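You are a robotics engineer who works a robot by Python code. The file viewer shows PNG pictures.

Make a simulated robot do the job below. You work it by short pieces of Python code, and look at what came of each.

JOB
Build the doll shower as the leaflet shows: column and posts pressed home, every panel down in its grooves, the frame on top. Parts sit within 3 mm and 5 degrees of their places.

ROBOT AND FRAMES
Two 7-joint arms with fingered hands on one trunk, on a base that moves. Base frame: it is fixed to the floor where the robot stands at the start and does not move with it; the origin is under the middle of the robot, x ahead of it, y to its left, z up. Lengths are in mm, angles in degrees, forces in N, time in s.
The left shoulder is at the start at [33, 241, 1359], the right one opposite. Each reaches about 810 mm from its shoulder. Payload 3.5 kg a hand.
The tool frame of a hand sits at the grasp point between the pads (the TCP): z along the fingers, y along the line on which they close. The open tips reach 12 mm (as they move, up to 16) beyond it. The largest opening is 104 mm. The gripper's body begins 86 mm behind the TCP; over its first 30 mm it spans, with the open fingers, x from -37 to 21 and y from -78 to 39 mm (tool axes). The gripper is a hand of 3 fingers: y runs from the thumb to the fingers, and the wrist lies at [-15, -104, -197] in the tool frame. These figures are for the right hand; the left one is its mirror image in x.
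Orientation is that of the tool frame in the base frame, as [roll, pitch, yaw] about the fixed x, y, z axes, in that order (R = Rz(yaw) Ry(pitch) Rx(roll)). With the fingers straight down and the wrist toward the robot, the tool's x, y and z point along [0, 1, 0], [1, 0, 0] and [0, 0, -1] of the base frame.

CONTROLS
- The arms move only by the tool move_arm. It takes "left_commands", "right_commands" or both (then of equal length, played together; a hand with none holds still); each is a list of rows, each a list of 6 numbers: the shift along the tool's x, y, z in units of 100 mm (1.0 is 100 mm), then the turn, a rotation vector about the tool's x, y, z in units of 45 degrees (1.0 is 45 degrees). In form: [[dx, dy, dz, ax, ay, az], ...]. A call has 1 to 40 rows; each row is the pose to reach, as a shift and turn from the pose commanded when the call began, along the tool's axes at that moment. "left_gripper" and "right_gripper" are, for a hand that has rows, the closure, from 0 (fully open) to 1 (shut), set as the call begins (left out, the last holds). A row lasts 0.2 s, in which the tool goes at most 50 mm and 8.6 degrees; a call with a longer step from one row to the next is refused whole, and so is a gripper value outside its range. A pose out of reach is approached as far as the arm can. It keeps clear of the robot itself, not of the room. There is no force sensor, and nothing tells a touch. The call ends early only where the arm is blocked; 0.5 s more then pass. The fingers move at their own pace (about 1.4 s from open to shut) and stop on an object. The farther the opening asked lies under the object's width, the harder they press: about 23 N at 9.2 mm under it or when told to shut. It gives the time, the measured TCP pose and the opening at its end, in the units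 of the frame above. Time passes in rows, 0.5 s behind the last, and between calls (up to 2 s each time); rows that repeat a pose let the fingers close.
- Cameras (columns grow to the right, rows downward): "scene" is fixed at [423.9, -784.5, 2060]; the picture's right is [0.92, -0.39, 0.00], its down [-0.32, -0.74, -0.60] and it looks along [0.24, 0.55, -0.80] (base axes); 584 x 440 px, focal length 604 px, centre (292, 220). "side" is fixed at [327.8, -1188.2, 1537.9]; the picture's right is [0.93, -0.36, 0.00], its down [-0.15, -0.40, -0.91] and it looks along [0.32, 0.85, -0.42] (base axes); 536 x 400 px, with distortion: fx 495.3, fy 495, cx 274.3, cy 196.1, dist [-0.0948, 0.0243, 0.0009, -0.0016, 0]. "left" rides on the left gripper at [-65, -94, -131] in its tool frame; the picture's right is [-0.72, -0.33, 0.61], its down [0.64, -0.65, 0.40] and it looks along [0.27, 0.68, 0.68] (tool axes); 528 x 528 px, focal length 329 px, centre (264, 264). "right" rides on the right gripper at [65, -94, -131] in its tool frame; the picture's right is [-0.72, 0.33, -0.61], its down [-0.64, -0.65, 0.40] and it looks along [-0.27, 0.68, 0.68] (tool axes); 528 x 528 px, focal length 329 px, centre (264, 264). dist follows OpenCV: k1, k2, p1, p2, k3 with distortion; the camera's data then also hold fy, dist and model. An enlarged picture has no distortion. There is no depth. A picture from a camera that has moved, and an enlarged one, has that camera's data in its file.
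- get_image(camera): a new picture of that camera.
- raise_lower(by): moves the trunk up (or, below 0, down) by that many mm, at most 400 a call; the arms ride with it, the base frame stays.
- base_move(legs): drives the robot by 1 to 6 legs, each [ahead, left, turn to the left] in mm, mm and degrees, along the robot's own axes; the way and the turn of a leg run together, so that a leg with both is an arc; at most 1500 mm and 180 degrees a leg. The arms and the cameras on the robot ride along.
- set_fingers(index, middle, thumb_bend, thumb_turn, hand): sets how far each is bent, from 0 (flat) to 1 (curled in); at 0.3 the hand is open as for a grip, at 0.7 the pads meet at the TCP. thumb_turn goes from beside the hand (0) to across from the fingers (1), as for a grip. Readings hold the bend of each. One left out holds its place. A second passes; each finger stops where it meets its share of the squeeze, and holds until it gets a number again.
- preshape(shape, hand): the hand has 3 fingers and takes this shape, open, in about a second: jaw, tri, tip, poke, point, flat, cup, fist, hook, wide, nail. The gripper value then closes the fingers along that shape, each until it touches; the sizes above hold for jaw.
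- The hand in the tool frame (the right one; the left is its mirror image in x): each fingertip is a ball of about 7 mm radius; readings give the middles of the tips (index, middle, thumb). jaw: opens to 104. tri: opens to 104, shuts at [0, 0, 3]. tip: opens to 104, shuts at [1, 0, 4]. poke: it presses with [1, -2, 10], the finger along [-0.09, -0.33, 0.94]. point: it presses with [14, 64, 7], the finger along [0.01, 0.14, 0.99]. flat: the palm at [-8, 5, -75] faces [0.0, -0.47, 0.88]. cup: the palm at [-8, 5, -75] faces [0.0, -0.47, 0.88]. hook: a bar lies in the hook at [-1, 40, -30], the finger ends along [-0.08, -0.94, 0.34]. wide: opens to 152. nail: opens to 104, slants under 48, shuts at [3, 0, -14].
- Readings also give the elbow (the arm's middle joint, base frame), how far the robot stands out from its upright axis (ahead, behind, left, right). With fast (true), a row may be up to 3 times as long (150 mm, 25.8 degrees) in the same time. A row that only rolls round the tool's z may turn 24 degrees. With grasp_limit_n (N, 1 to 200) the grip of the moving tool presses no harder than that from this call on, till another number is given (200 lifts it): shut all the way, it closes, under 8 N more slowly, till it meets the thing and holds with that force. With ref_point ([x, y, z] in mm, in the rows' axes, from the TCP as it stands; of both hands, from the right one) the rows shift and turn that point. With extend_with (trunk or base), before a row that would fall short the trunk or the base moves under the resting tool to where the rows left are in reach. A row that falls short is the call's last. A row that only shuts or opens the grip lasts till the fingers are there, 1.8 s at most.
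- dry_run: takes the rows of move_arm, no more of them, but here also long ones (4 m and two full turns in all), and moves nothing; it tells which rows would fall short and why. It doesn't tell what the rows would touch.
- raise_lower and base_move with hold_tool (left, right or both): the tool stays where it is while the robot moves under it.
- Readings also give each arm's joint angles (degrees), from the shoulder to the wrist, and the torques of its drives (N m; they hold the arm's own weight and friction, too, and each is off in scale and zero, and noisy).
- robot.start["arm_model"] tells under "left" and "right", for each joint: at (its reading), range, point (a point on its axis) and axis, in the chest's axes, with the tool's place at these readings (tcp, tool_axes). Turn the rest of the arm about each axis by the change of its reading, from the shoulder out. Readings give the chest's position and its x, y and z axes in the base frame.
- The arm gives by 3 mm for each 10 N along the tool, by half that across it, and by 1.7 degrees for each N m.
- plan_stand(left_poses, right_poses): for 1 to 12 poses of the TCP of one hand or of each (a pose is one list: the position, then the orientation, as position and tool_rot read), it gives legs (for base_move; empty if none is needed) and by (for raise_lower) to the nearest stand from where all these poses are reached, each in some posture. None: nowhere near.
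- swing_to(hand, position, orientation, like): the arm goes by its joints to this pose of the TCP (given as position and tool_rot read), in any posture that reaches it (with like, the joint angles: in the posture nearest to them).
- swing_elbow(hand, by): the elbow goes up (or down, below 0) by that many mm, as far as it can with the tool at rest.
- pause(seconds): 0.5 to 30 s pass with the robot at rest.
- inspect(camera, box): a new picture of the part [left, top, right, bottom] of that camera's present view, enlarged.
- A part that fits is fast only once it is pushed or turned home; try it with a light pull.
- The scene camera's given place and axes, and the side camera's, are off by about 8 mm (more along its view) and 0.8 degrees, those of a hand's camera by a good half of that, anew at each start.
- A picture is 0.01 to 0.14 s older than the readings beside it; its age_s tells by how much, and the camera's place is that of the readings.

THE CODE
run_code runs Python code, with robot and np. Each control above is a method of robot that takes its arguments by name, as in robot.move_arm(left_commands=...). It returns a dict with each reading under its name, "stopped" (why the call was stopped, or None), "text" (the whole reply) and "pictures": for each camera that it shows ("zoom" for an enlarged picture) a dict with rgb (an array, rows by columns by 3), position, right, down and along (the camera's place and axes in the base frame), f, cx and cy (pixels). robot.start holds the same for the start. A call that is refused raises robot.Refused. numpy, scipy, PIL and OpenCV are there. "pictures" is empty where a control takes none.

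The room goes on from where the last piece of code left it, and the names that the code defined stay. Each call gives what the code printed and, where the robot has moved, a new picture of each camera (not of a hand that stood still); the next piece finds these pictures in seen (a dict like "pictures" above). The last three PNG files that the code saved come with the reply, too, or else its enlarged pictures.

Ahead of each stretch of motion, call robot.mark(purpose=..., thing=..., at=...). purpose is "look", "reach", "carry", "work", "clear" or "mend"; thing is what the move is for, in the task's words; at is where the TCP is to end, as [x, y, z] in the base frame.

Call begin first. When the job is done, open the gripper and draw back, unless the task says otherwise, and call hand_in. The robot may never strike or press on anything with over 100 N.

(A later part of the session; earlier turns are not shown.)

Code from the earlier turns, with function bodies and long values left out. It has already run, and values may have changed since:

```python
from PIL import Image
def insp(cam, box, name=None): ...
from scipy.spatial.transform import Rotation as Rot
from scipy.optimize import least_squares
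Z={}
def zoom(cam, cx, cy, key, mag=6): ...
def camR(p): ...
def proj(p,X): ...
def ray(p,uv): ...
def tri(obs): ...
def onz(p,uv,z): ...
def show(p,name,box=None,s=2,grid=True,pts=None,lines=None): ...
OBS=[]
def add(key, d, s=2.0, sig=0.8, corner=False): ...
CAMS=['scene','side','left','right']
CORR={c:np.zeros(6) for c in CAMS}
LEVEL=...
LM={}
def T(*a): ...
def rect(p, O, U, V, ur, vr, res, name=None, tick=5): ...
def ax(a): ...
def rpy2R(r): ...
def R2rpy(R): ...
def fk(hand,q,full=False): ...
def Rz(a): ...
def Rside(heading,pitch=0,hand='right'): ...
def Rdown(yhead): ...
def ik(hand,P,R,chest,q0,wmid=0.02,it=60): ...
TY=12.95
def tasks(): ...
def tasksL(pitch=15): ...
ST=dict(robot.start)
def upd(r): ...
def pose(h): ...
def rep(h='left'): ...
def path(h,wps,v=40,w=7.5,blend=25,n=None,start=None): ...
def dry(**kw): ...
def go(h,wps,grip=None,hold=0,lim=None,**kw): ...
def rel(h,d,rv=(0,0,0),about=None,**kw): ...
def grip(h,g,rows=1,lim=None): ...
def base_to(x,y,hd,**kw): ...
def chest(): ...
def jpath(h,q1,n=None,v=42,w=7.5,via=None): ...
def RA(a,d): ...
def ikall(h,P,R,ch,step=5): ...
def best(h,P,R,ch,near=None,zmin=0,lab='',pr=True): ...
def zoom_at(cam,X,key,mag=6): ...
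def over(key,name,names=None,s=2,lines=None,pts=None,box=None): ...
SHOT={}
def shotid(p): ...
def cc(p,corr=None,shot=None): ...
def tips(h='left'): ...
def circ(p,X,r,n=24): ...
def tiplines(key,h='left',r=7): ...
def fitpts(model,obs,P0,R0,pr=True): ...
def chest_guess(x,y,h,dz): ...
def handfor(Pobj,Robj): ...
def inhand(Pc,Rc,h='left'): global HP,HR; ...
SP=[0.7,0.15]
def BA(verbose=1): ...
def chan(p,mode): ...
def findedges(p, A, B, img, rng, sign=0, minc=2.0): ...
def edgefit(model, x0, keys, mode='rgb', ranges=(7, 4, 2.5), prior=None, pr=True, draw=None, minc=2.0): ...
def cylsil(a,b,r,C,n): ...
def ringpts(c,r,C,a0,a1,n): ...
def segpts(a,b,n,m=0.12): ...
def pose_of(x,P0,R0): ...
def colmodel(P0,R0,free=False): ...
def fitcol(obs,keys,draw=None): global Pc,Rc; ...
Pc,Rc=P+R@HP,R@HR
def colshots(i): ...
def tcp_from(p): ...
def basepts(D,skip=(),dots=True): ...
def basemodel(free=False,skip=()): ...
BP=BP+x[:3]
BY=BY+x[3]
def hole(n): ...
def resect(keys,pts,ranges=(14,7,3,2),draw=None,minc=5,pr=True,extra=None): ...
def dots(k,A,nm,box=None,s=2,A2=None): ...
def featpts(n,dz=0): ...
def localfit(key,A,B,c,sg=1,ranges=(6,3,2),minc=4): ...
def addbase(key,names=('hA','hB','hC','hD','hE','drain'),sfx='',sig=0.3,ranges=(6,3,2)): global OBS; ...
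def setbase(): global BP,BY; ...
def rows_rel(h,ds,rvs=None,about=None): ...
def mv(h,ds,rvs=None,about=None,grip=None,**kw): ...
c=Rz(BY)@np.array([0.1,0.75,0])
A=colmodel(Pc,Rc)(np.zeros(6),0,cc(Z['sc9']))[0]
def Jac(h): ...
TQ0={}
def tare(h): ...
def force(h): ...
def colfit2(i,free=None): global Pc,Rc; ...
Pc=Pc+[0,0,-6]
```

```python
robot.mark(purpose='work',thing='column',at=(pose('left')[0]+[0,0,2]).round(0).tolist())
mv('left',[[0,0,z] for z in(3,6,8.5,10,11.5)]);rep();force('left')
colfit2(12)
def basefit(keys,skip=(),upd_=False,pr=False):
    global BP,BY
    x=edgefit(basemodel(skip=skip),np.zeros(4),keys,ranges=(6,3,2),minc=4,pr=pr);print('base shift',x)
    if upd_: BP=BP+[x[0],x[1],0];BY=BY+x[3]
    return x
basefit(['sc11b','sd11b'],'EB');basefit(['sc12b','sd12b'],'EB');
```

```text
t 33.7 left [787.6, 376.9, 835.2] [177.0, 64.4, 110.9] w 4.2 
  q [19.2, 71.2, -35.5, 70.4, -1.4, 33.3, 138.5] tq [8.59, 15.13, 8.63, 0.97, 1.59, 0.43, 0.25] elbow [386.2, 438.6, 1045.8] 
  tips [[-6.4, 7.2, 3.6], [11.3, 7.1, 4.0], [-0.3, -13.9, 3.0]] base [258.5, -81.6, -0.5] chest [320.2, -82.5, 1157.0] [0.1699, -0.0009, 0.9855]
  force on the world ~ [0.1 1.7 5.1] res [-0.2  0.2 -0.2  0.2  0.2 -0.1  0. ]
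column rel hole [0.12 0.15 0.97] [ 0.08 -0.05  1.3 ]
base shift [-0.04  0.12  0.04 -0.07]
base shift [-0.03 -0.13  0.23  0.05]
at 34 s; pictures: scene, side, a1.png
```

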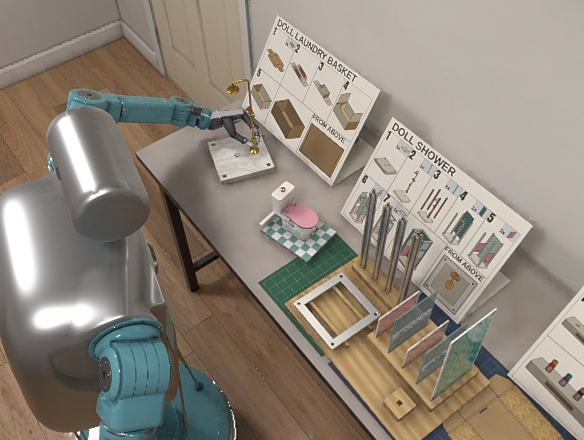

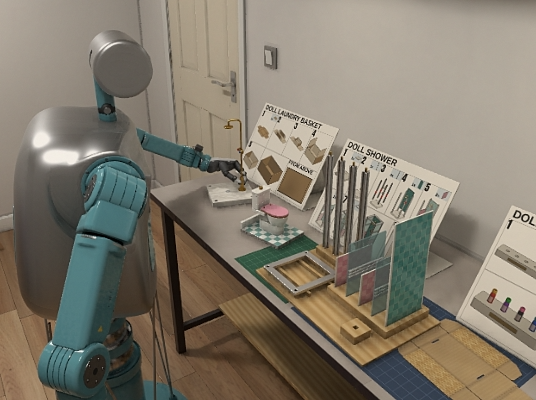

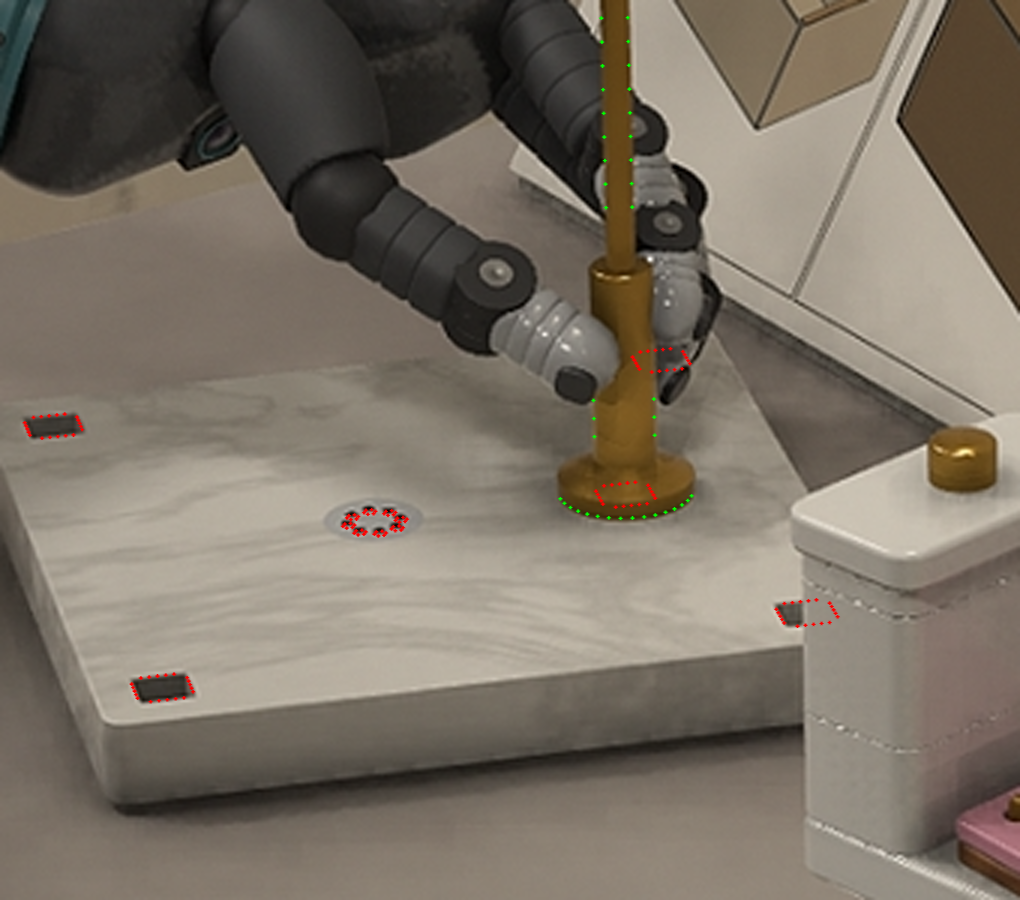

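```python
DP=np.array([7.0,2.0,280.0,2.5,11.5]) # half width, half groove, length, peg r, peg h
def postpts(C,D,zr=((6,274),),tenon=False,top=True,step=7,inner=True):
    h,g,Ln=D[:3];L=[]
    cs=np.array([(-h,-h),(h,-h),(h,h),(-h,h)]);d=np.array([0,0])-C[:2]
    ang=[np.arctan2(d[0]*(c-C[:2])[1]-d[1]*(c-C[:2])[0],d@(c-C[:2])) for c in cs]
    lines=[cs[np.argmin(ang)],cs[np.argmax(ang)]]
    faces=[n for n in (np.array([1,0]),np.array([-1,0]),np.array([0,1]),np.array([0,-1])) if n@C[:2]>h+0.12*np.linalg.norm(C[:2])]
    for a,b in zr:
        n=max(2,int((b-a)/step))
        for c in lines: L.append(segpts([*c,a],[*c,b],n,0))
    for n in faces:
        t=np.array([-n[1],n[0]])
        if tenon:
            for s in(-1,1): L.append(segpts([*(n*h+s*t*2.8),0],[*(n*h+s*t*6.3),0],3,0))
            L.append(segpts([*(n*4.7-t*4),-11],[*(n*4.7+t*4),-11],5,0))
    if top:
        L.append(cylsil([0,0,Ln+4],[0,0,Ln+8],D[3],C,3))
        for n in faces:
            t=np.array([-n[1],n[0]])
            for s in(-1,1): L.append(segpts([*(n*h+s*t*3),Ln],[*(n*h+s*t*6),Ln],2,0))
    return np.concatenate([l[0] for l in L]),np.concatenate([l[1] for l in L])
def postmodel(P0,R0,free=False,**kw):
    def m(x,k,p):
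        P,R=pose_of(x,P0,R0);C=R0.T@(p['position']-P0)
        kk=dict(kw);
        if isinstance(kk.get('zr'),dict): kk['zr']=kk['zr'][p['cam']]
        A,B=postpts(C,DP+np.r_[x[6:10],0] if free else DP,**kk)
        return A@R.T+P,B@R.T+P,0
    return m
HZ=811.0
POSTS={}
for n in('P1','P2','P3','P4'):
    P0=np.array([*LM[n][:2],HZ]);R0=Rz(TY)
    x=edgefit(postmodel(P0,R0,True),np.zeros(10),['sc_pt','sd_pt','r_pt','r_pf','sc_pf','sd_pf','l1_p'],ranges=(4,2.5,2),prior=lambda y:np.r_[y[2]/0.01,y[7]/0.01,y[5]/0.5],pr=(n=='P1'))
    print(n,x);POSTS[n]=pose_of(x,P0,R0)
    if n=='P2':
        for k,nm in(('sc_pt','a1.png'),('l1_p','a2.png'),('r_pf','a3.png')): dots(k,postmodel(P0,R0,True)(x,k,cc(Z[k]))[0],nm)
print('holder top',T(('sc_pf',(384,415)),('r_pf',(337,497))), T(('sc_pf',(428,458)),('r_pf',(400,544))))
print('toilet top',T(('sc_t',(446,107)),('sd_t',(428,24))))
```

```text
sc_pt n 66 of 90 med|r| 0.06 inl 0.88
   sd_pt n 50 of 90 med|r| 0.05 inl 0.94
   r_pt n 18 of 90 med|r| 0.07 inl 1.00
   r_pf n 22 of 90 med|r| 0.05 inl 0.91
   sc_pf n 22 of 90 med|r| 0.03 inl 1.00
   sd_pf n 28 of 90 med|r| 0.06 inl 0.89
   l1_p n 20 of 90 med|r| 0.04 inl 0.70
P1 [ 0.73 -0.87 -0.   -0.14 -0.16 -0.21 -0.17  0.   -0.49  0.42]
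P2 [ 0.82 -0.79 -0.   -0.11 -0.19  0.25 -0.16  0.    0.05  0.4 ]
P3 [ 0.85 -0.76 -0.   -0.12 -0.18  0.17 -0.17 -0.    0.04  0.4 ]
P4 [ 0.83 -0.72 -0.   -0.1  -0.19 -0.08 -0.16  0.    0.36  0.39]
holder top (array([ 889.82, -142.55,  811.54]), [0.5, 0.5]) (array([ 892.94, -155.65,  811.47]), [0.0, 0.0])
toilet top (array([767.42, 111.08, 927.47]), [0.0, 0.0])
at 34 s; pictures: a1.png, a2.png, a3.png
```

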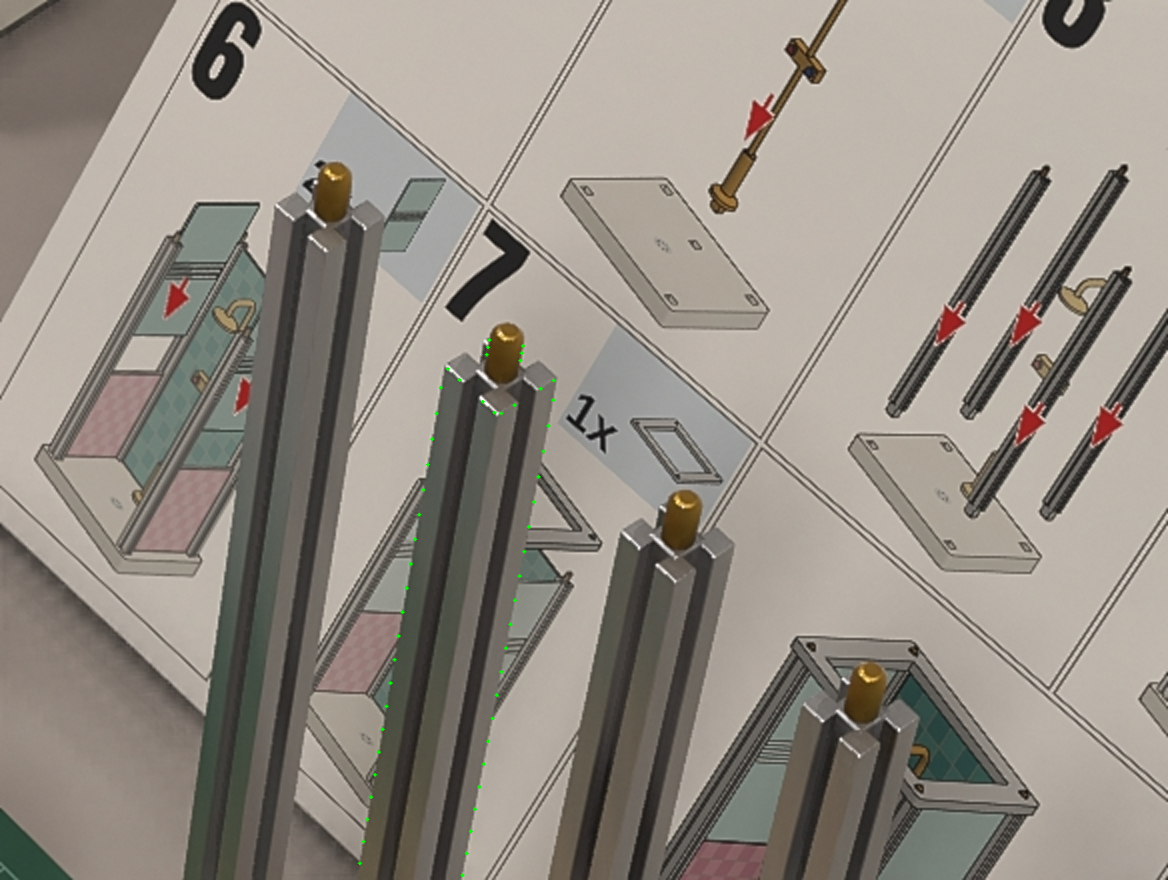

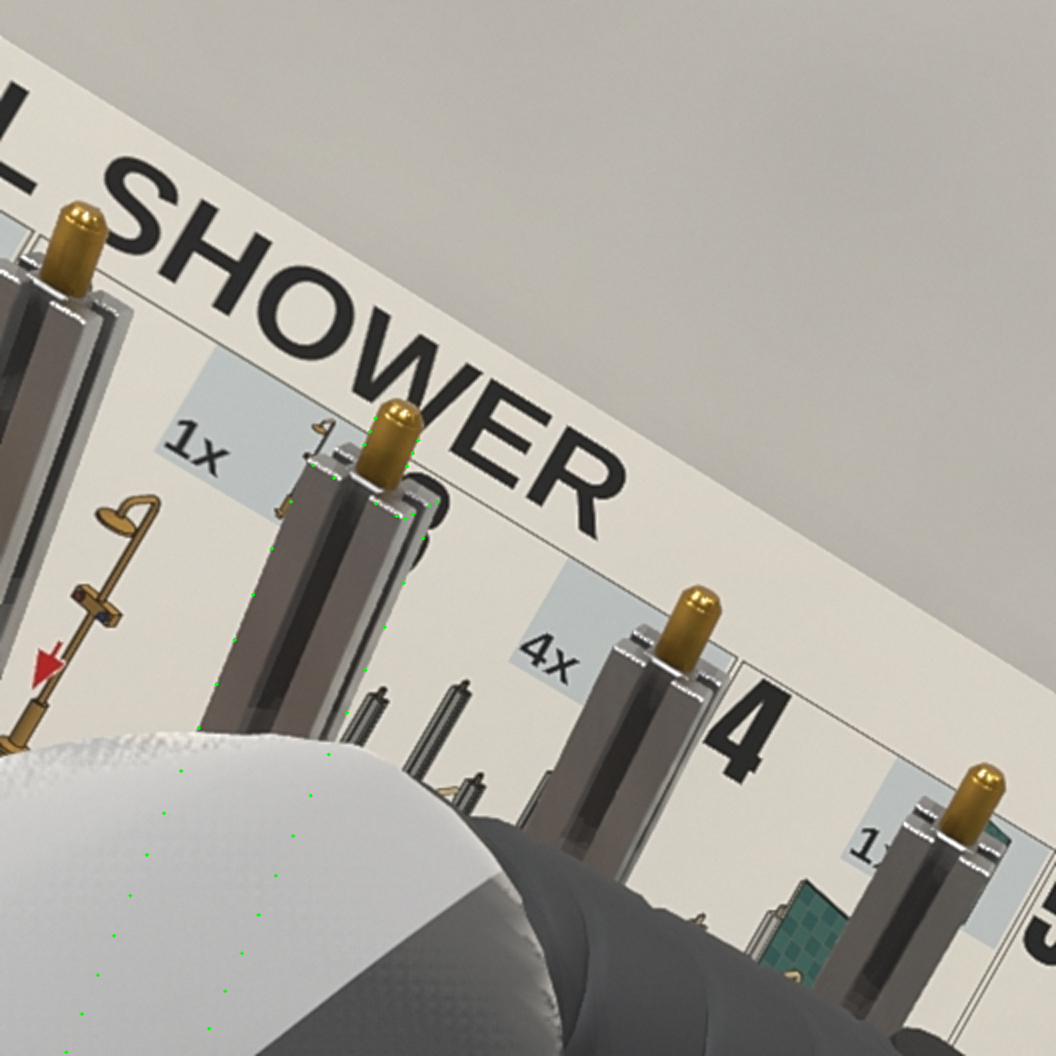

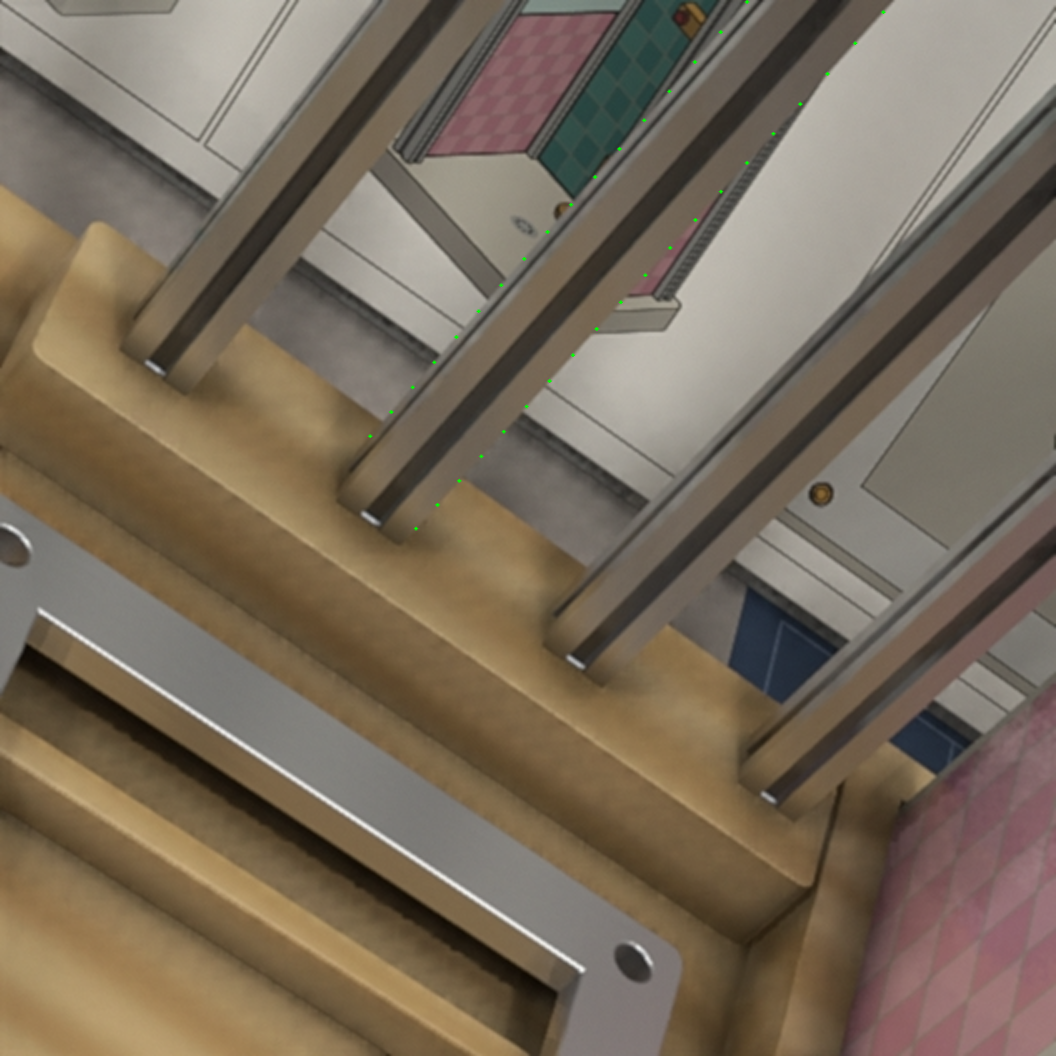

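```python
DP=np.array([6.85,2.0,279.8,2.9,11.5])
GH=195;PITCH=10
def post_grasp(n,gh=GH):
    P0,R0=POSTS[n];Rg=Rside(TY-90,PITCH,'left')
    return P0+R0@[0,0,gh]-Rg@np.array([0,-3.0,2.8]),Rg
P,R=pose('left');zh=R[:,2]*[1,1,0];zh/=np.linalg.norm(zh)
robot.mark(purpose='clear',thing='column',at=(P-zh*60).round(0).tolist())
mv('left',[[0,0,-2],[0,0,-2.5],[0,0,-2.5]],grip=0.62);rep()
Pg,Rg=post_grasp('P1');P,R=pose('left')
wps=[(P-zh*65+[0,0,20],R),([670,400,930],None),([680,230,1030],Rside(-72,15,'left')),(Pg-Rg[:,2]*90+[0,0,5],Rg),(Pg-Rg[:,2]*35,Rg)]
rows=path('left',wps,v=40,blend=25);print(len(rows));r=dry(left=rows)
if 'every row' in r['text']:
    robot.mark(purpose='reach',thing='post',at=Pg.round(0).tolist())
    upd(robot.move_arm(left_commands=rows));rep()
def postlines(P0,R0,z0=0,z1=280): return [[P0+R0@[a,b,z0],P0+R0@[a,b,z1]] for a in(-6.85,6.85) for b in(-6.85,6.85)]
zoom('left',300,270,'l13',2.2);dots('l13',postmodel(*POSTS['P1'])(np.zeros(6),0,cc(Z['l13']))[0],'a1.png');
```

```text
t 34.8 left [787.3, 378.1, 835.5] [176.8, 64.5, 110.7] w 26.1 
  q [19.3, 70.9, -35.5, 69.9, -1.4, 33.8, 138.3] tq [6.1, 12.77, 6.07, 0.7, 0.59, 0.39, 0.0] elbow [387.0, 437.7, 1046.0] 
  tips [[-5.4, 21.2, 4.6], [11.0, 19.4, 3.8], [0.9, -25.5, 2.9]] base [258.5, -81.6, -0.5] chest [320.0, -82.5, 1157.1] [0.1696, -0.001, 0.9855]
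22
dry: every row is in reach
left fingertips at the last pose, as now bent (base frame): [[906.0, -68.0, 1015.0], [905.0, -64.0, 999.0], [854.0, -77.0, 1009.0]]
t 40.9 left [880.1, -67.6, 1010.4] [179.7, 80.0, 102.6] w 37.4 
  q [91.2, 39.2, -102.7, 99.8, 152.3, 24.5, 16.7] tq [13.86, 0.67, 7.19, 0.77, -0.44, 0.47, -0.09] elbow [587.8, 327.0, 1112.5] 
  tips [[-5.9, 26.6, 4.3], [11.9, 26.8, 4.2], [0.1, -27.8, 3.3]] base [258.5, -81.6, -0.5] chest [319.0, -81.9, 1159.8] [0.167, -0.001, 0.986]
at 41 s; pictures: scene, left, side, a1.png
```

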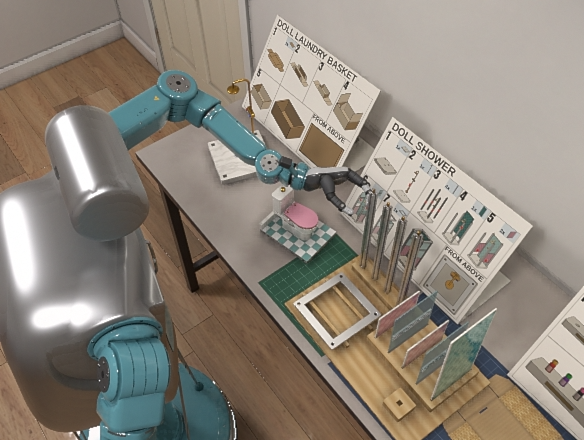

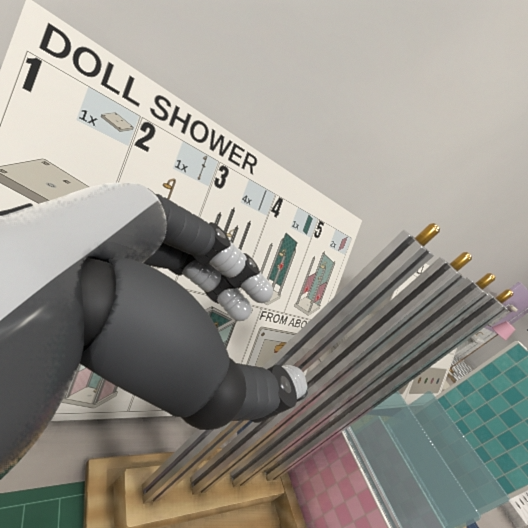

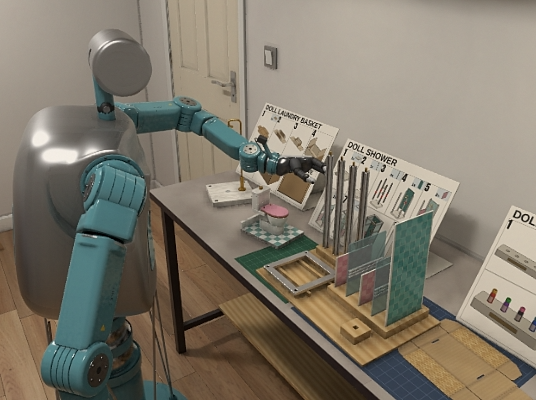

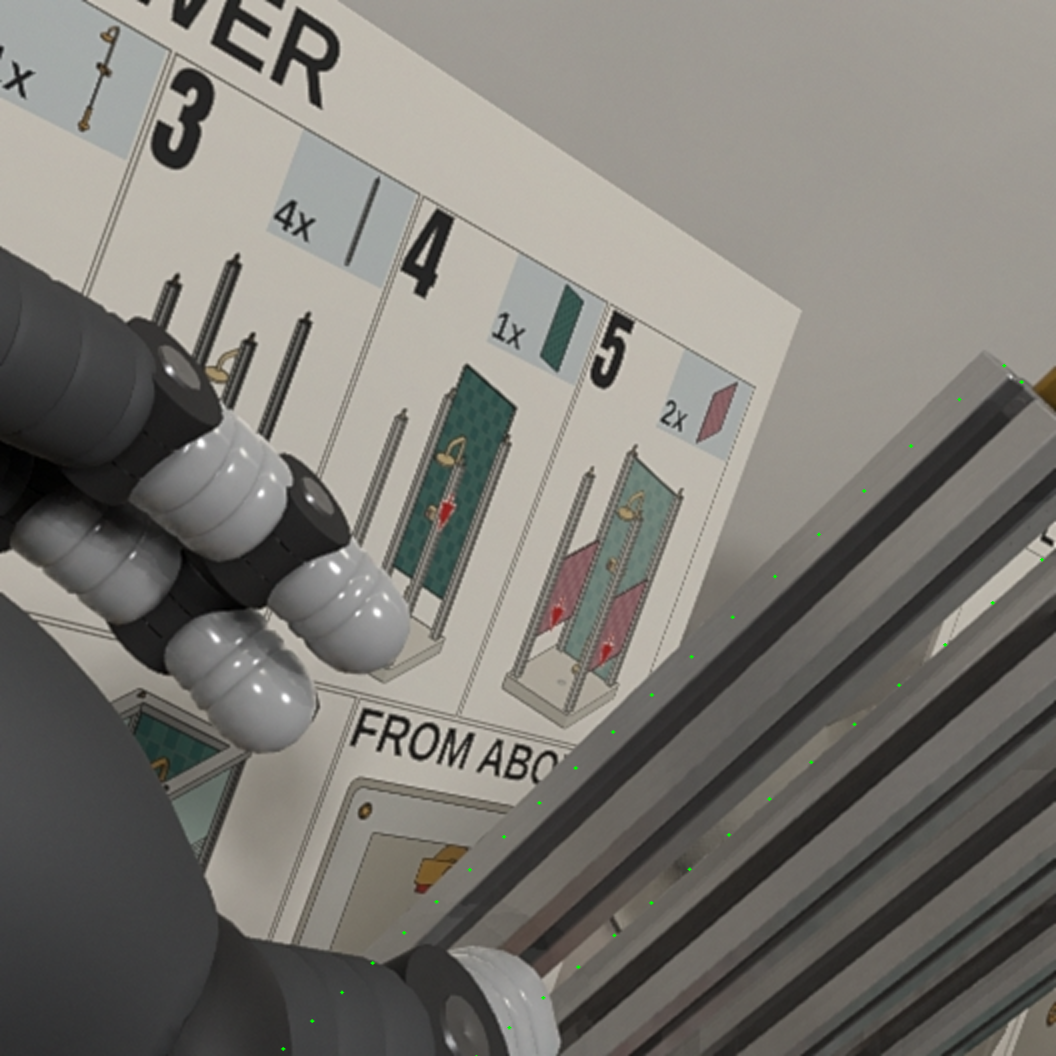

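```python
zoom('left',465,265,'l13b',4.2);zoom('left',210,470,'l13c',3)
def allposts(key,names,zr=((6,274),),top=True):
    p=cc(Z[key]);L=[postmodel(*POSTS[n],zr=zr,top=top)(np.zeros(6),key,p) for n in names]
    return np.concatenate([l[0] for l in L]),np.concatenate([l[1] for l in L]),0
def pegpts(key,names,PS=None):
    p=cc(Z[key]);L=[]
    for n in names:
        P0,R0=(PS or POSTS)[n];C=R0.T@(p['position']-P0);A,B=cylsil([0,0,DP[2]+3],[0,0,DP[2]+8],DP[3],C,5);L.append((A@R0.T+P0,B@R0.T+P0))
    return np.concatenate([l[0] for l in L]),np.concatenate([l[1] for l in L]),0
over('l13b','a1.png',['P1','P2','P3','P4']);print(2*proj(cc(Z['l13b']),[LM[n] for n in('P1','P2','P3','P4')]))
dots('l13c',allposts('l13c',['P1','P2','P3','P4'])[0],'a2.png');
```

```text
[[297.92 243.28]
 [564.92 475.5 ]
 [761.98 647.09]
 [912.01 777.49]]
at 41 s; pictures: a1.png, a2.png
```

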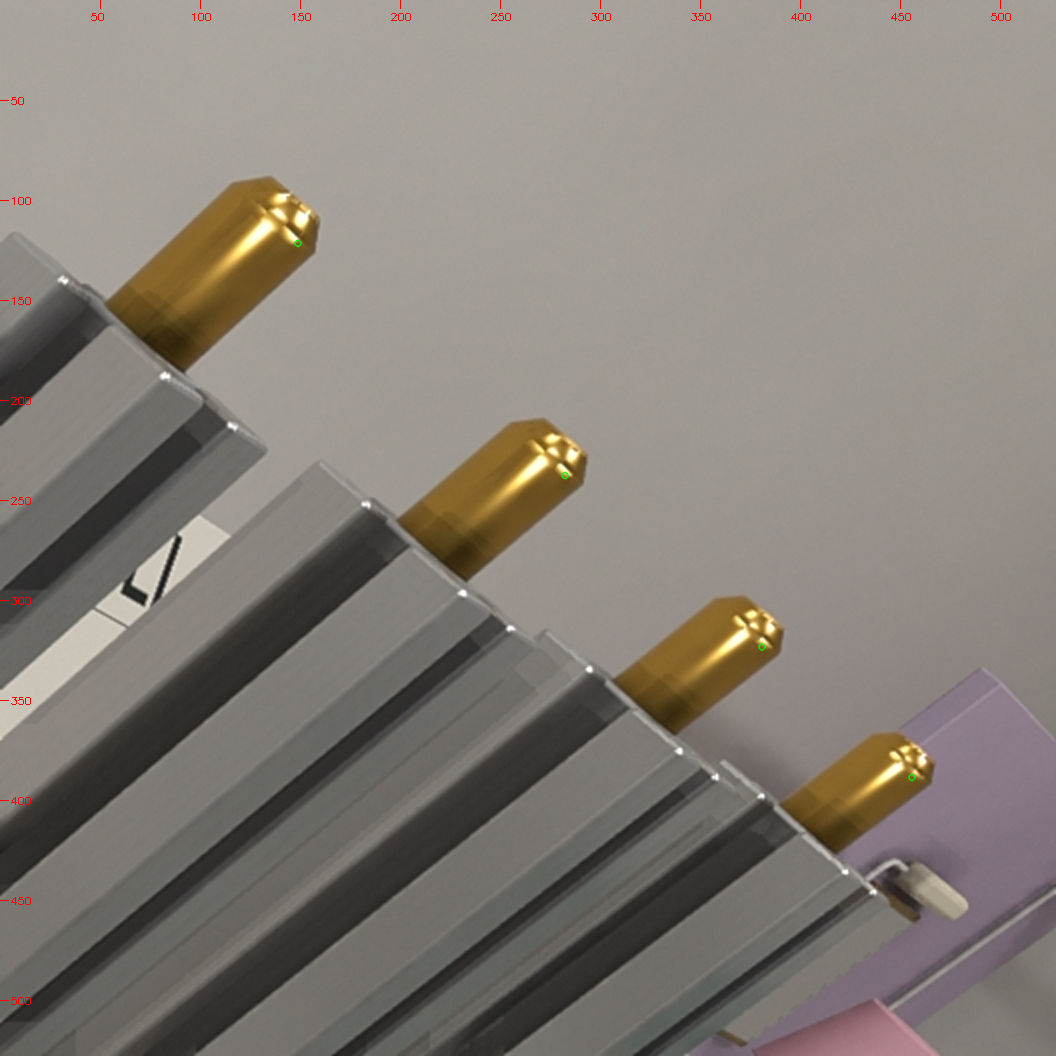

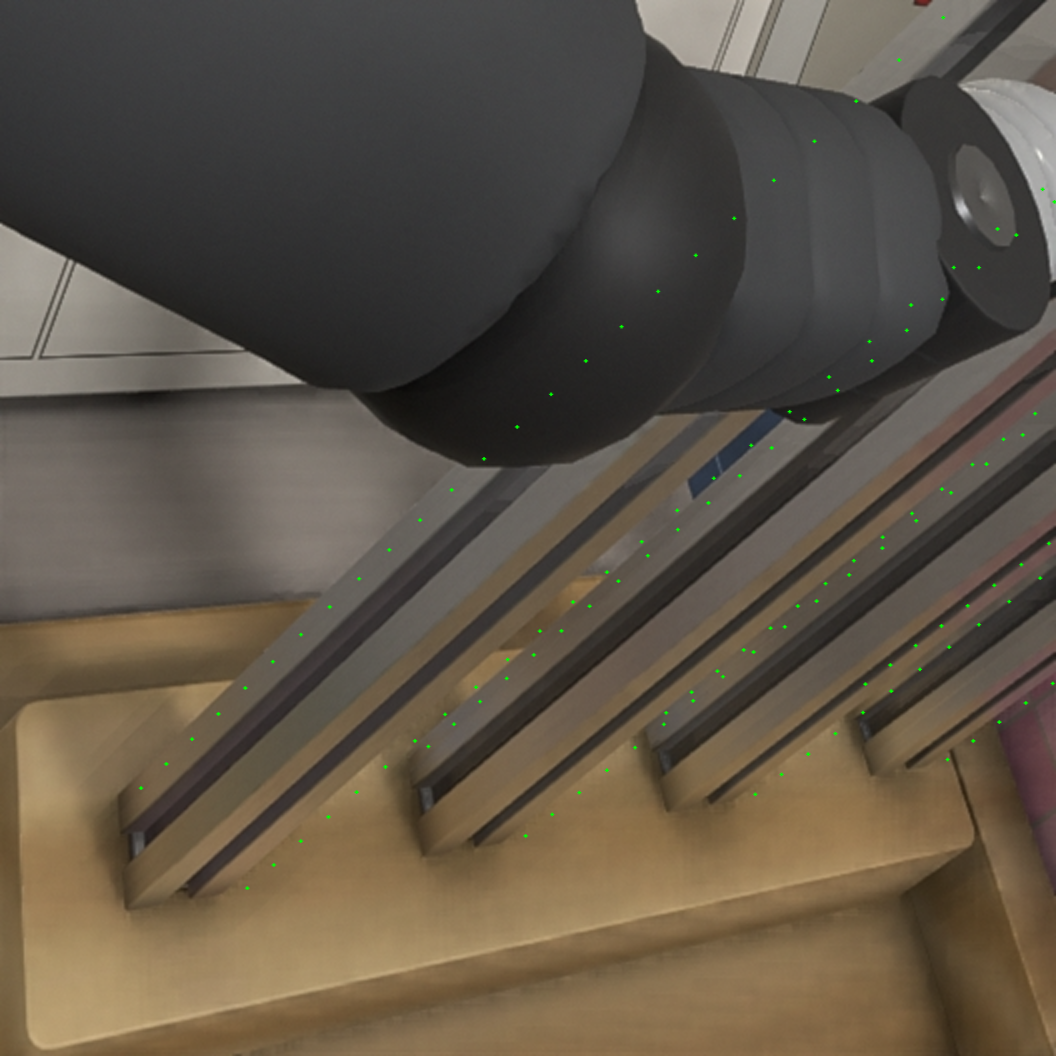

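```python
add('l13b',dict(P1=(266,224),P2=(541,459),P3=(741,634),P4=(896,766)),sig=2.0)
add('l13c',dict(F1=(127,908),F2=(424,855),F3=(668,810),F4=(873,774)),sig=1.2)
add('sc_pf',dict(F1=(241,266),F2=(384,415),F3=(529,568),F4=(681,727)),sig=1.2)
add('r_pf',dict(F1=(122,347),F2=(337,497),F3=(544,638),F4=(738,776)),sig=1.2)
VERT=[(f'F{i}',f'P{i}',Rz(TY)@[-6.9,6.9,0]) for i in range(1,5)]+[('slv','valve',np.zeros(3))]
def BA(verbose=1):
    names=sorted({o[0] for o in OBS});keys=sorted({o[1] for o in OBS})
    sids=sorted({shotid(Z[k]) for k in keys}-{None})
    for n in names:
        if n not in LM:
            ob=[(cc(Z[k]),uv) for nn,k,uv,s in OBS if nn==n]
            LM[n]=tri(ob)[0] if len(ob)>1 else onz(ob[0][0],ob[0][1],800)
    nl=len(names);ix={n:i for i,n in enumerate(names)}
    G={k:(np.array([ix[o[0]] for o in OBS if o[1]==k]),np.array([o[2] for o in OBS if o[1]==k]),np.array([o[3] for o in OBS if o[1]==k])[:,None]) for k in keys}
    x0=np.r_[np.concatenate([CORR[c] for c in CAMS]),np.concatenate([LM[n] for n in names]),np.concatenate([SHOT.get(s,np.zeros(6)) for s in sids])]
    def un(x):
        return {c:x[6*i:6*i+6] for i,c in enumerate(CAMS)},x[24:24+3*nl].reshape(-1,3),{s:x[24+3*nl+6*i:30+3*nl+6*i] for i,s in enumerate(sids)}
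    def res(x,split=False):
        corr,L,sh=un(x)
        r={k:(proj(cc(Z[k],corr,sh),L[G[k][0]])-G[k][1])/G[k][2] for k in keys}
        if split: return r
        r=[v.ravel() for v in r.values()]
        for c in CAMS:
            sp,sa=(6,0.6) if c in('scene','side') else (3.5,0.4)
            r+=[corr[c][:3]/sp,corr[c][3:]/sa]
        for s in sids: r+=[sh[s][:3]/SP[0],sh[s][3:]/SP[1]]
        for g in LEVEL:
            z=np.array([L[ix[n]][2] for n in g]);r+=[(z-z.mean())/0.1]
        for a,b,o in VERT: r+=[(L[ix[a]]-L[ix[b]]-o)[:2]/0.25]
        return np.concatenate(r)
    s=least_squares(res,x0,loss='soft_l1',f_scale=2,max_nfev=20)
    corr,L,sh=un(s.x);CORR.update(corr);SHOT.update(sh)
    for n in names: LM[n]=L[ix[n]]
    if verbose:
        for c in CAMS: print(c,CORR[c])
        for k in sids: print(k[0],np.array(k[1]),SHOT[k])
        for n in (names if verbose>1 else ['hA','hC','hE','P1','P4','F1','fFR']): print(n,LM[n])
        for k,r in res(s.x,True).items():
            for i,rr,sg in zip(G[k][0],r,G[k][2]):
                if np.linalg.norm(rr)>2.2: print('big',names[i],k,rr*sg)
        print('cost',s.cost,len(OBS))
SP=[0.8,0.12]
BA();setbase()
def fit_holder_posts(names):
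    for n in names:
        P0=np.array([*LM[n][:2],LM['F1'][2]]);R0=Rz(TY)
        x=edgefit(postmodel(P0,R0),np.zeros(6),['sc_pt','sd_pt','r_pt','r_pf','sc_pf','sd_pf','l1_p'],ranges=(4,2.5,2),prior=lambda y:np.r_[y[2]/1,y[5]/0.5],pr=False)
        print(n,x);POSTS[n]=pose_of(x,P0,R0)
fit_holder_posts(['P1','P2','P3','P4'])
def truetcp(key):
    q=cc(Z[key]);h=q['cam'];m,M=NOM[h]
    c=CORR[h];M2=Rot.from_rotvec(np.radians(c[3:])).as_matrix().T@M;m2=m+c[:3]@M
    R=camR(q).T@M2;return q['position']-R@m2,R
def orth(M): U,_,Vt=np.linalg.svd(M);return U@Vt
NOM={}
ms=[]
Ml=orth(np.array([[-0.72,-0.33,0.61],[0.64,-0.65,0.40],[0.27,0.68,0.68]]));Mr=Ml*[-1,1,1]*np.array([[-1],[1],[1]])
NOM['left']=(np.array([-65,-94,-131.]),Ml);NOM['right']=(np.array([65,-94,-131.]),Mr);print(Ml,Mr)
P,R=truetcp('l13');print(P,R2rpy(R),pose('left')[0],ST['left_tool_rot'])
```

```text
scene [ 1.73 -0.74 -1.24  0.62 -0.7   0.34]
side [-2.27 -4.46 -5.01 -0.2  -0.29 -0.39]
left [ 1.26 -2.75  3.59 -0.32  0.17  0.08]
right [ 2.47  0.7  -1.07  0.   -0.19  0.27]
left [ 274.3  112.6 1223.2] [ 0.2  -0.11  0.32 -0.04 -0.03 -0.01]
left [ 560.  -321.2 1026. ] [-0.02 -0.36  0.11  0.05 -0.01  0.01]
left [ 561.5 -323.4 1225.8] [ 0.28  0.35  0.6  -0.06  0.06  0.05]
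left [651.1 435.2 960.9] [-0.42 -0.32 -0.69  0.    0.05 -0.02]
left [ 656.1 -415.8  942.1] [-0.74  0.5  -0.02 -0.03 -0.04  0.01]
left [661.  418.6 959.9] [ 0.23 -0.95  0.22  0.08  0.02 -0.02]
left [ 762.1   26.6 1097. ] [ 0.48  0.71 -0.39 -0.03 -0.03 -0.02]
right [ 323.9 -145.1 1273.4] [ 0.12  0.04 -0.06  0.   -0.02  0.02]
hA [684.11 446.51 800.39]
hC [801.91 308.88 800.27]
hE [784.86 374.24 800.42]
P1 [ 887.6  -103.53 1098.46]
P4 [ 917.21 -235.02 1098.49]
F1 [879.4  -98.59 810.11]
fFR [ 729.68 -261.83  807.92]
cost 34.0503604979973 148
[743.   377.64 800.35] -4.374905093933772
{'hA': [-63.98, 64.18, 0.04], 'hB': [63.99, 64.07, 0.04], 'hC': [63.98, -64.06, -0.08], 'hD': [-64.0, -64.2, 0.01], 'hE': [42.0, -0.19, 0.06], 'drain': [-9.94, -0.17, 0.7]}
P1 [-0.4  -0.53 -0.34 -0.05 -0.02 -0.65]
P2 [-0.11 -0.35 -0.26 -0.02 -0.04  0.19]
P3 [-0.05 -0.37 -0.19 -0.04 -0.02  0.09]
P4 [-0.03 -0.28 -0.17 -0.03 -0.01  0.08]
[[-0.72 -0.33  0.61]
 [ 0.64 -0.65  0.4 ]
 [ 0.27  0.68  0.68]] [[-0.72  0.33 -0.61]
 [-0.64 -0.65  0.4 ]
 [-0.27  0.68  0.68]]
[ 879.55  -67.28 1010.21] [179.55  79.95 102.59] [ 880.1  -67.6 1010.4] [179.7, 80.0, 102.6]
at 41 s; pictures: none, as the robot has not moved
```

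```python
Pg,Rg=post_grasp('P1')
rows=path('left',[(Pg,Rg)],v=16,start=truetcp('l13'))
robot.mark(purpose='reach',thing='post',at=Pg.round(0).tolist())
upd(robot.move_arm(left_commands=rows));tare('left')
grip('left',1.0);rep();force('left')
X=pose('left')[0]
zoom_at('scene',X+[0,0,20],'sc14',6);zoom_at('side',X+[0,0,20],'sd14',6);zoom('left',300,300,'l14',2.2)
for k,nm in(('sc14','a1.png'),('sd14','a2.png'),('l14','a3.png')): dots(k,postmodel(*POSTS['P1'])(np.zeros(6),0,cc(Z[k]))[0],nm)
```

```text
t 43.8 left [890.7, -100.7, 1005.4] [179.7, 80.0, 102.6] w 11.1 
  q [90.9, 32.6, -102.9, 94.8, 154.0, 26.0, 16.2] tq [13.7, 0.26, 7.39, 0.52, -0.66, 0.31, -0.01] elbow [606.4, 295.6, 1109.6] 
  tips [[-6.7, 8.8, 3.9], [11.4, 7.6, 4.7], [0.2, -17.8, 3.3]] base [258.5, -81.6, -0.5] chest [319.0, -81.9, 1159.8] [0.167, -0.001, 0.9859]
  force on the world ~ [-1.7  1.2  0.5] res [-0.1  0.   0.  -0.2 -0.1 -0.1  0.1]
at 44 s; pictures: scene, left, side, a1.png, a2.png, a3.png
```

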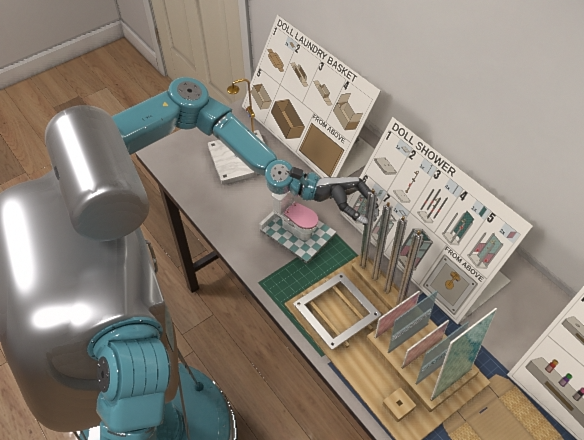

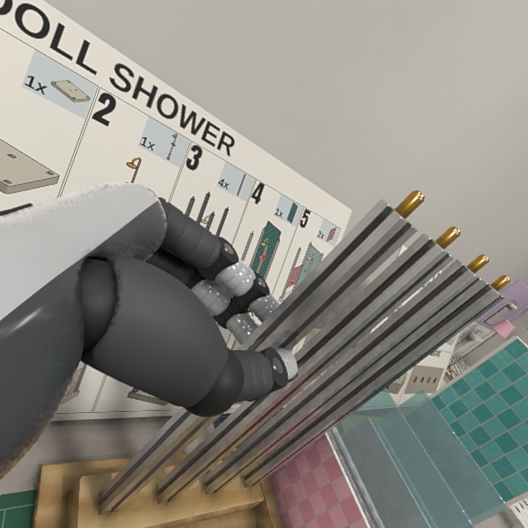

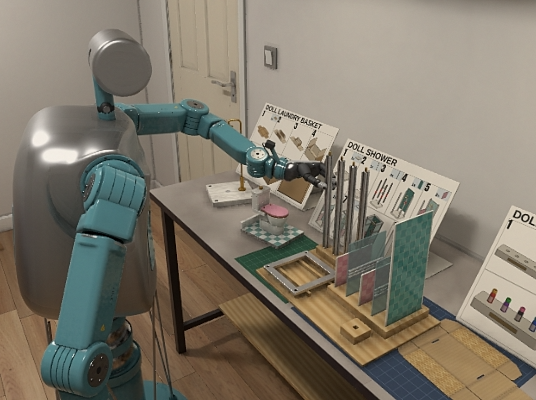

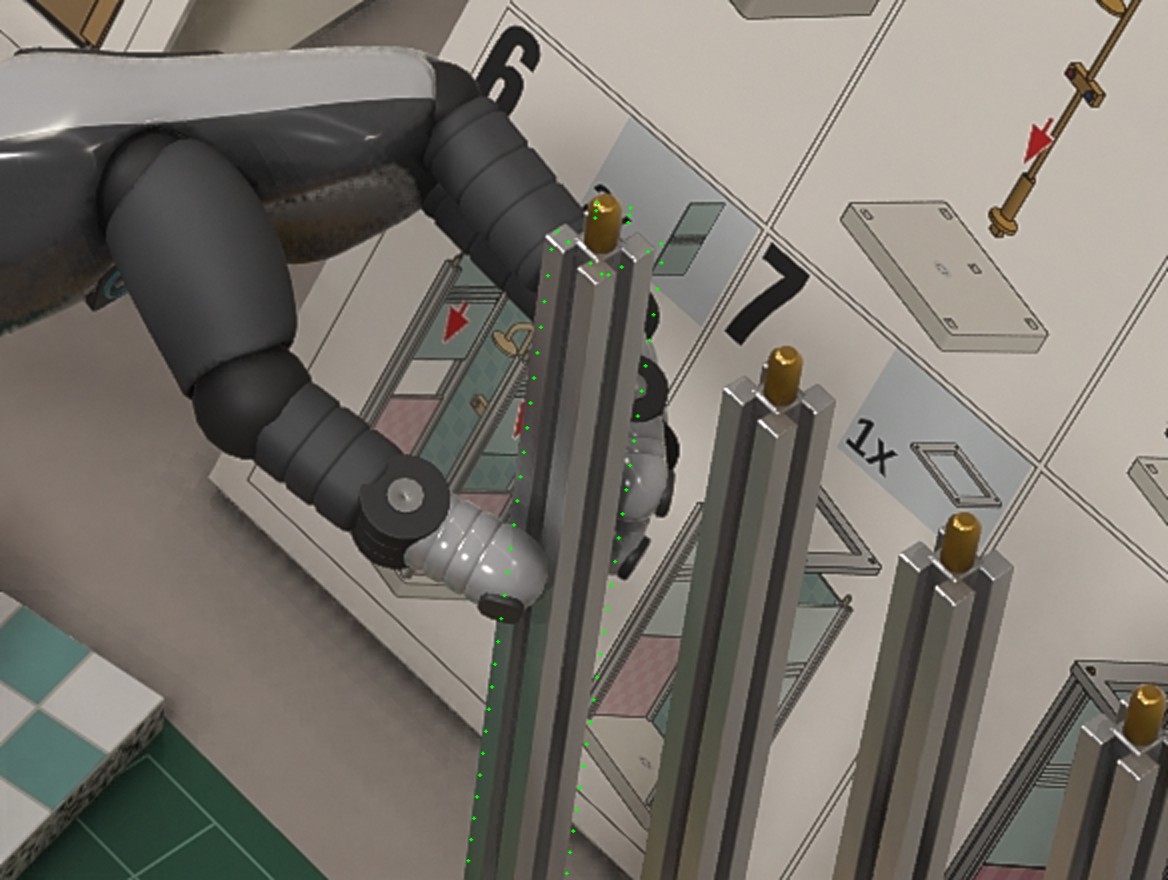

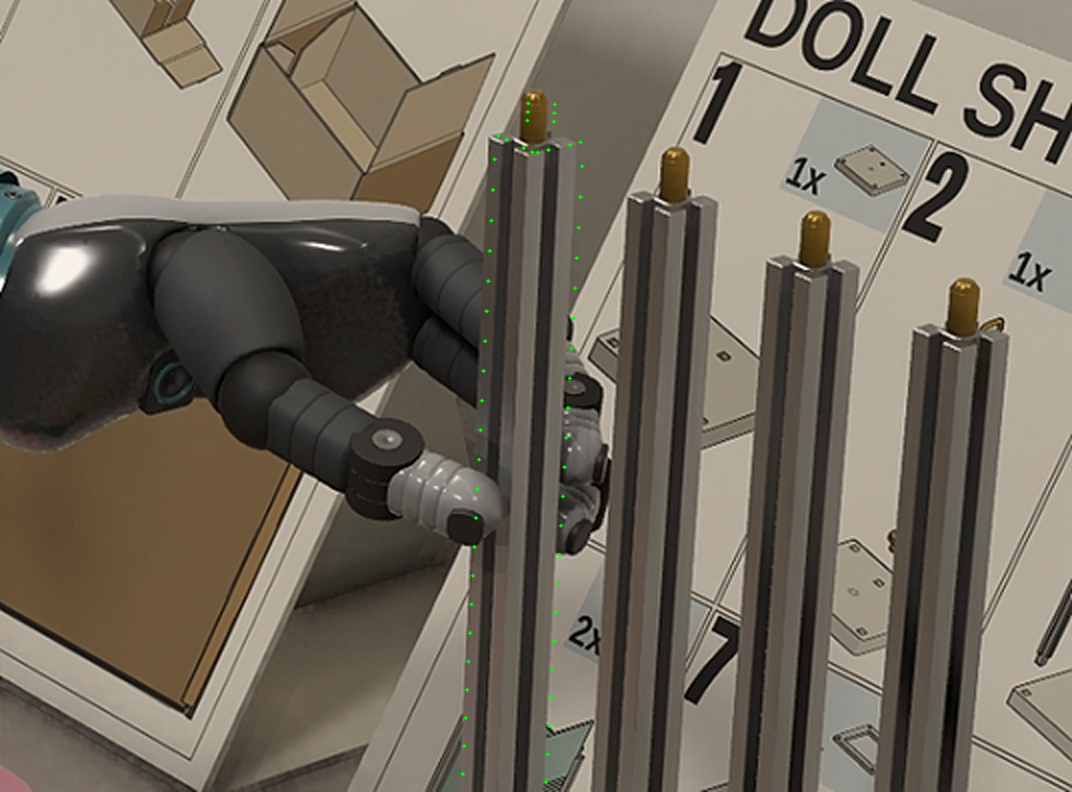

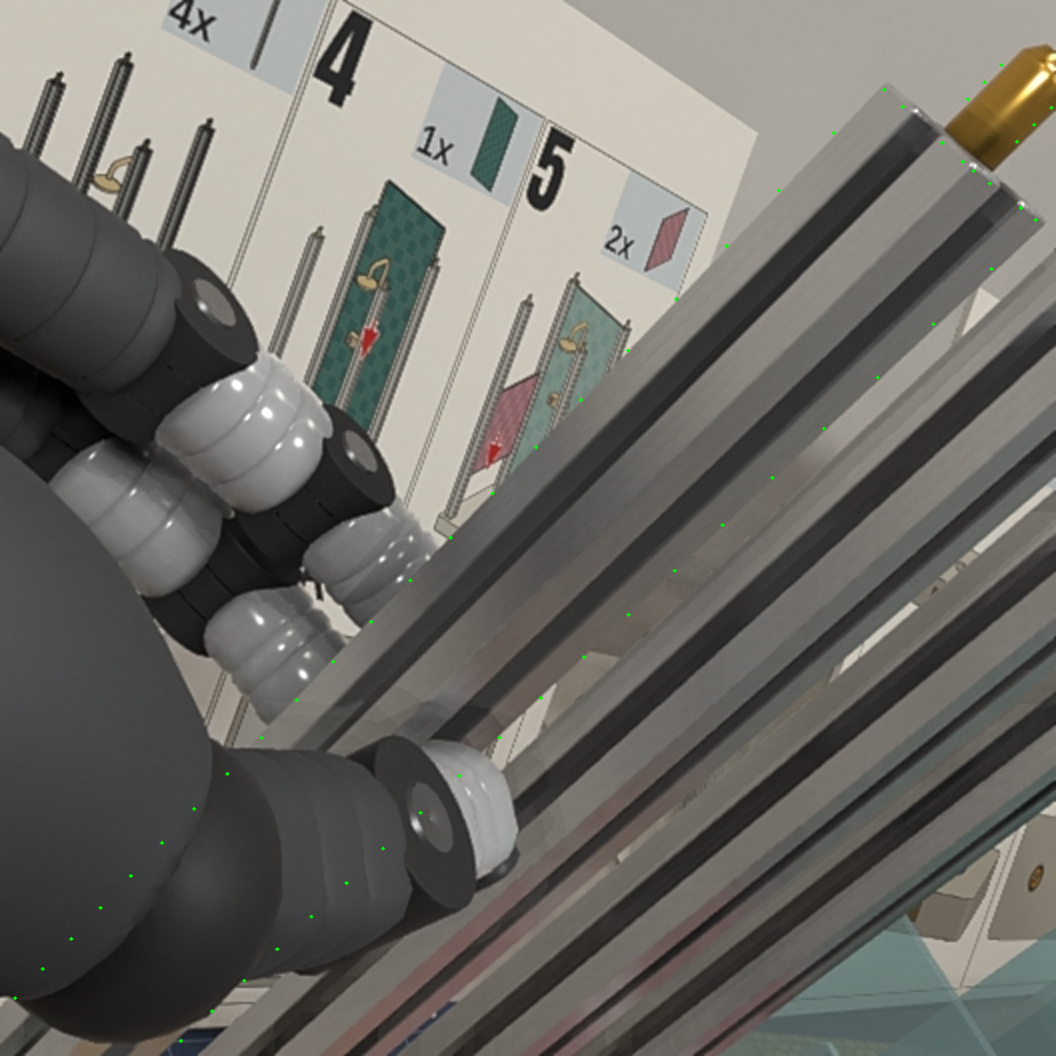

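```python
def intool(X,key): P,R=truetcp(key);return R.T@(X-P)
for n,a,b in(('thumb IP rivet',(404,495),(388,439)),('thumb MCP ball',(251,401),(260,402)),('egg',(200,245),(228,295)),('thumb base',(160,187),(197,275)),('index MCP',(462,100),(440,245))):
    X,e=T(('sc14',a),('sd14',b));print(n,intool(X,'l14'),e)
f=lambda u,o:(2*(u[0]/3.5+o[0]),2*(u[1]/3.5+o[1]))
for n,a,b in(('index PIP rivet',(444,33),(507,137)),('index DIP rivet',(517,204),(553,244)),('middle PIP rivet',(533,57),(588,206)),('thumb IP rivet',(265,347),(350,321))):
    X,e=T(('sc7b',f(a,(150,70))),('sd7b',f(b,(120,50))));print(n,intool(X,'l7'),e)
for n,a,b in(('egg',(390,452),(405,462)),('index MCP',(520,398),(500,415)),('flange',(200,425),(283,450)),('cam',(85,365),(210,345)),('palm heel',(280,470),(335,470))):
    X,e=T(('sc7',a),('sd7',b));print(n,intool(X,'l7'),e)
P,R=truetcp('l14')
a=rect(Z['sc14'],P,R[:,1],-R[:,2],(-90,60),(-20,130),0.25,None,10)
P,R=truetcp('l8')
b=rect(Z['sc8b'],P,R[:,1],-R[:,2],(-90,60),(-20,130),0.25,None,10)
Image.fromarray(np.hstack([a,b])).save('a1.png')
for k,kk in(('sc14','l14'),('sc8b','l8')):
    P,R=truetcp(kk);v=R.T@(cc(Z[k])['position']-P);print(v/np.linalg.norm(v))
```

```text
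thumb IP rivet [ -8.29 -30.54 -16.39] [0.3, 0.3]
thumb MCP ball [ -0.74 -38.98 -50.79] [0.6, 0.6]
egg [-12.66 -31.41 -77.69] [0.1, 0.1]
thumb base [ -8.6  -28.   -93.55] [0.1, 0.1]
index MCP [-12.57  30.32 -75.91] [0.2, 0.2]
index PIP rivet [-18.38  21.89 -33.54] [0.0, 0.0]
index DIP rivet [-15.87  13.44  -9.78] [0.0, 0.0]
middle PIP rivet [  2.06  37.92 -29.64] [1.0, 1.0]
thumb IP rivet [-10.11 -23.73 -17.47] [0.1, 0.1]
egg [ -3.21 -23.63 -83.87] [1.1, 1.1]
index MCP [-37.74  12.32 -57.7 ] [0.0, 0.0]
flange [  13.17  -60.58 -139.39] [0.0, 0.0]
cam [ -69.24 -103.58 -147.16] [0.4, 0.4]
palm heel [   4.23  -53.62 -104.91] [0.4, 0.4]
[-0.85 -0.45  0.27]
[-0.88 -0.45  0.17]
at 44 s; pictures: a1.png
```

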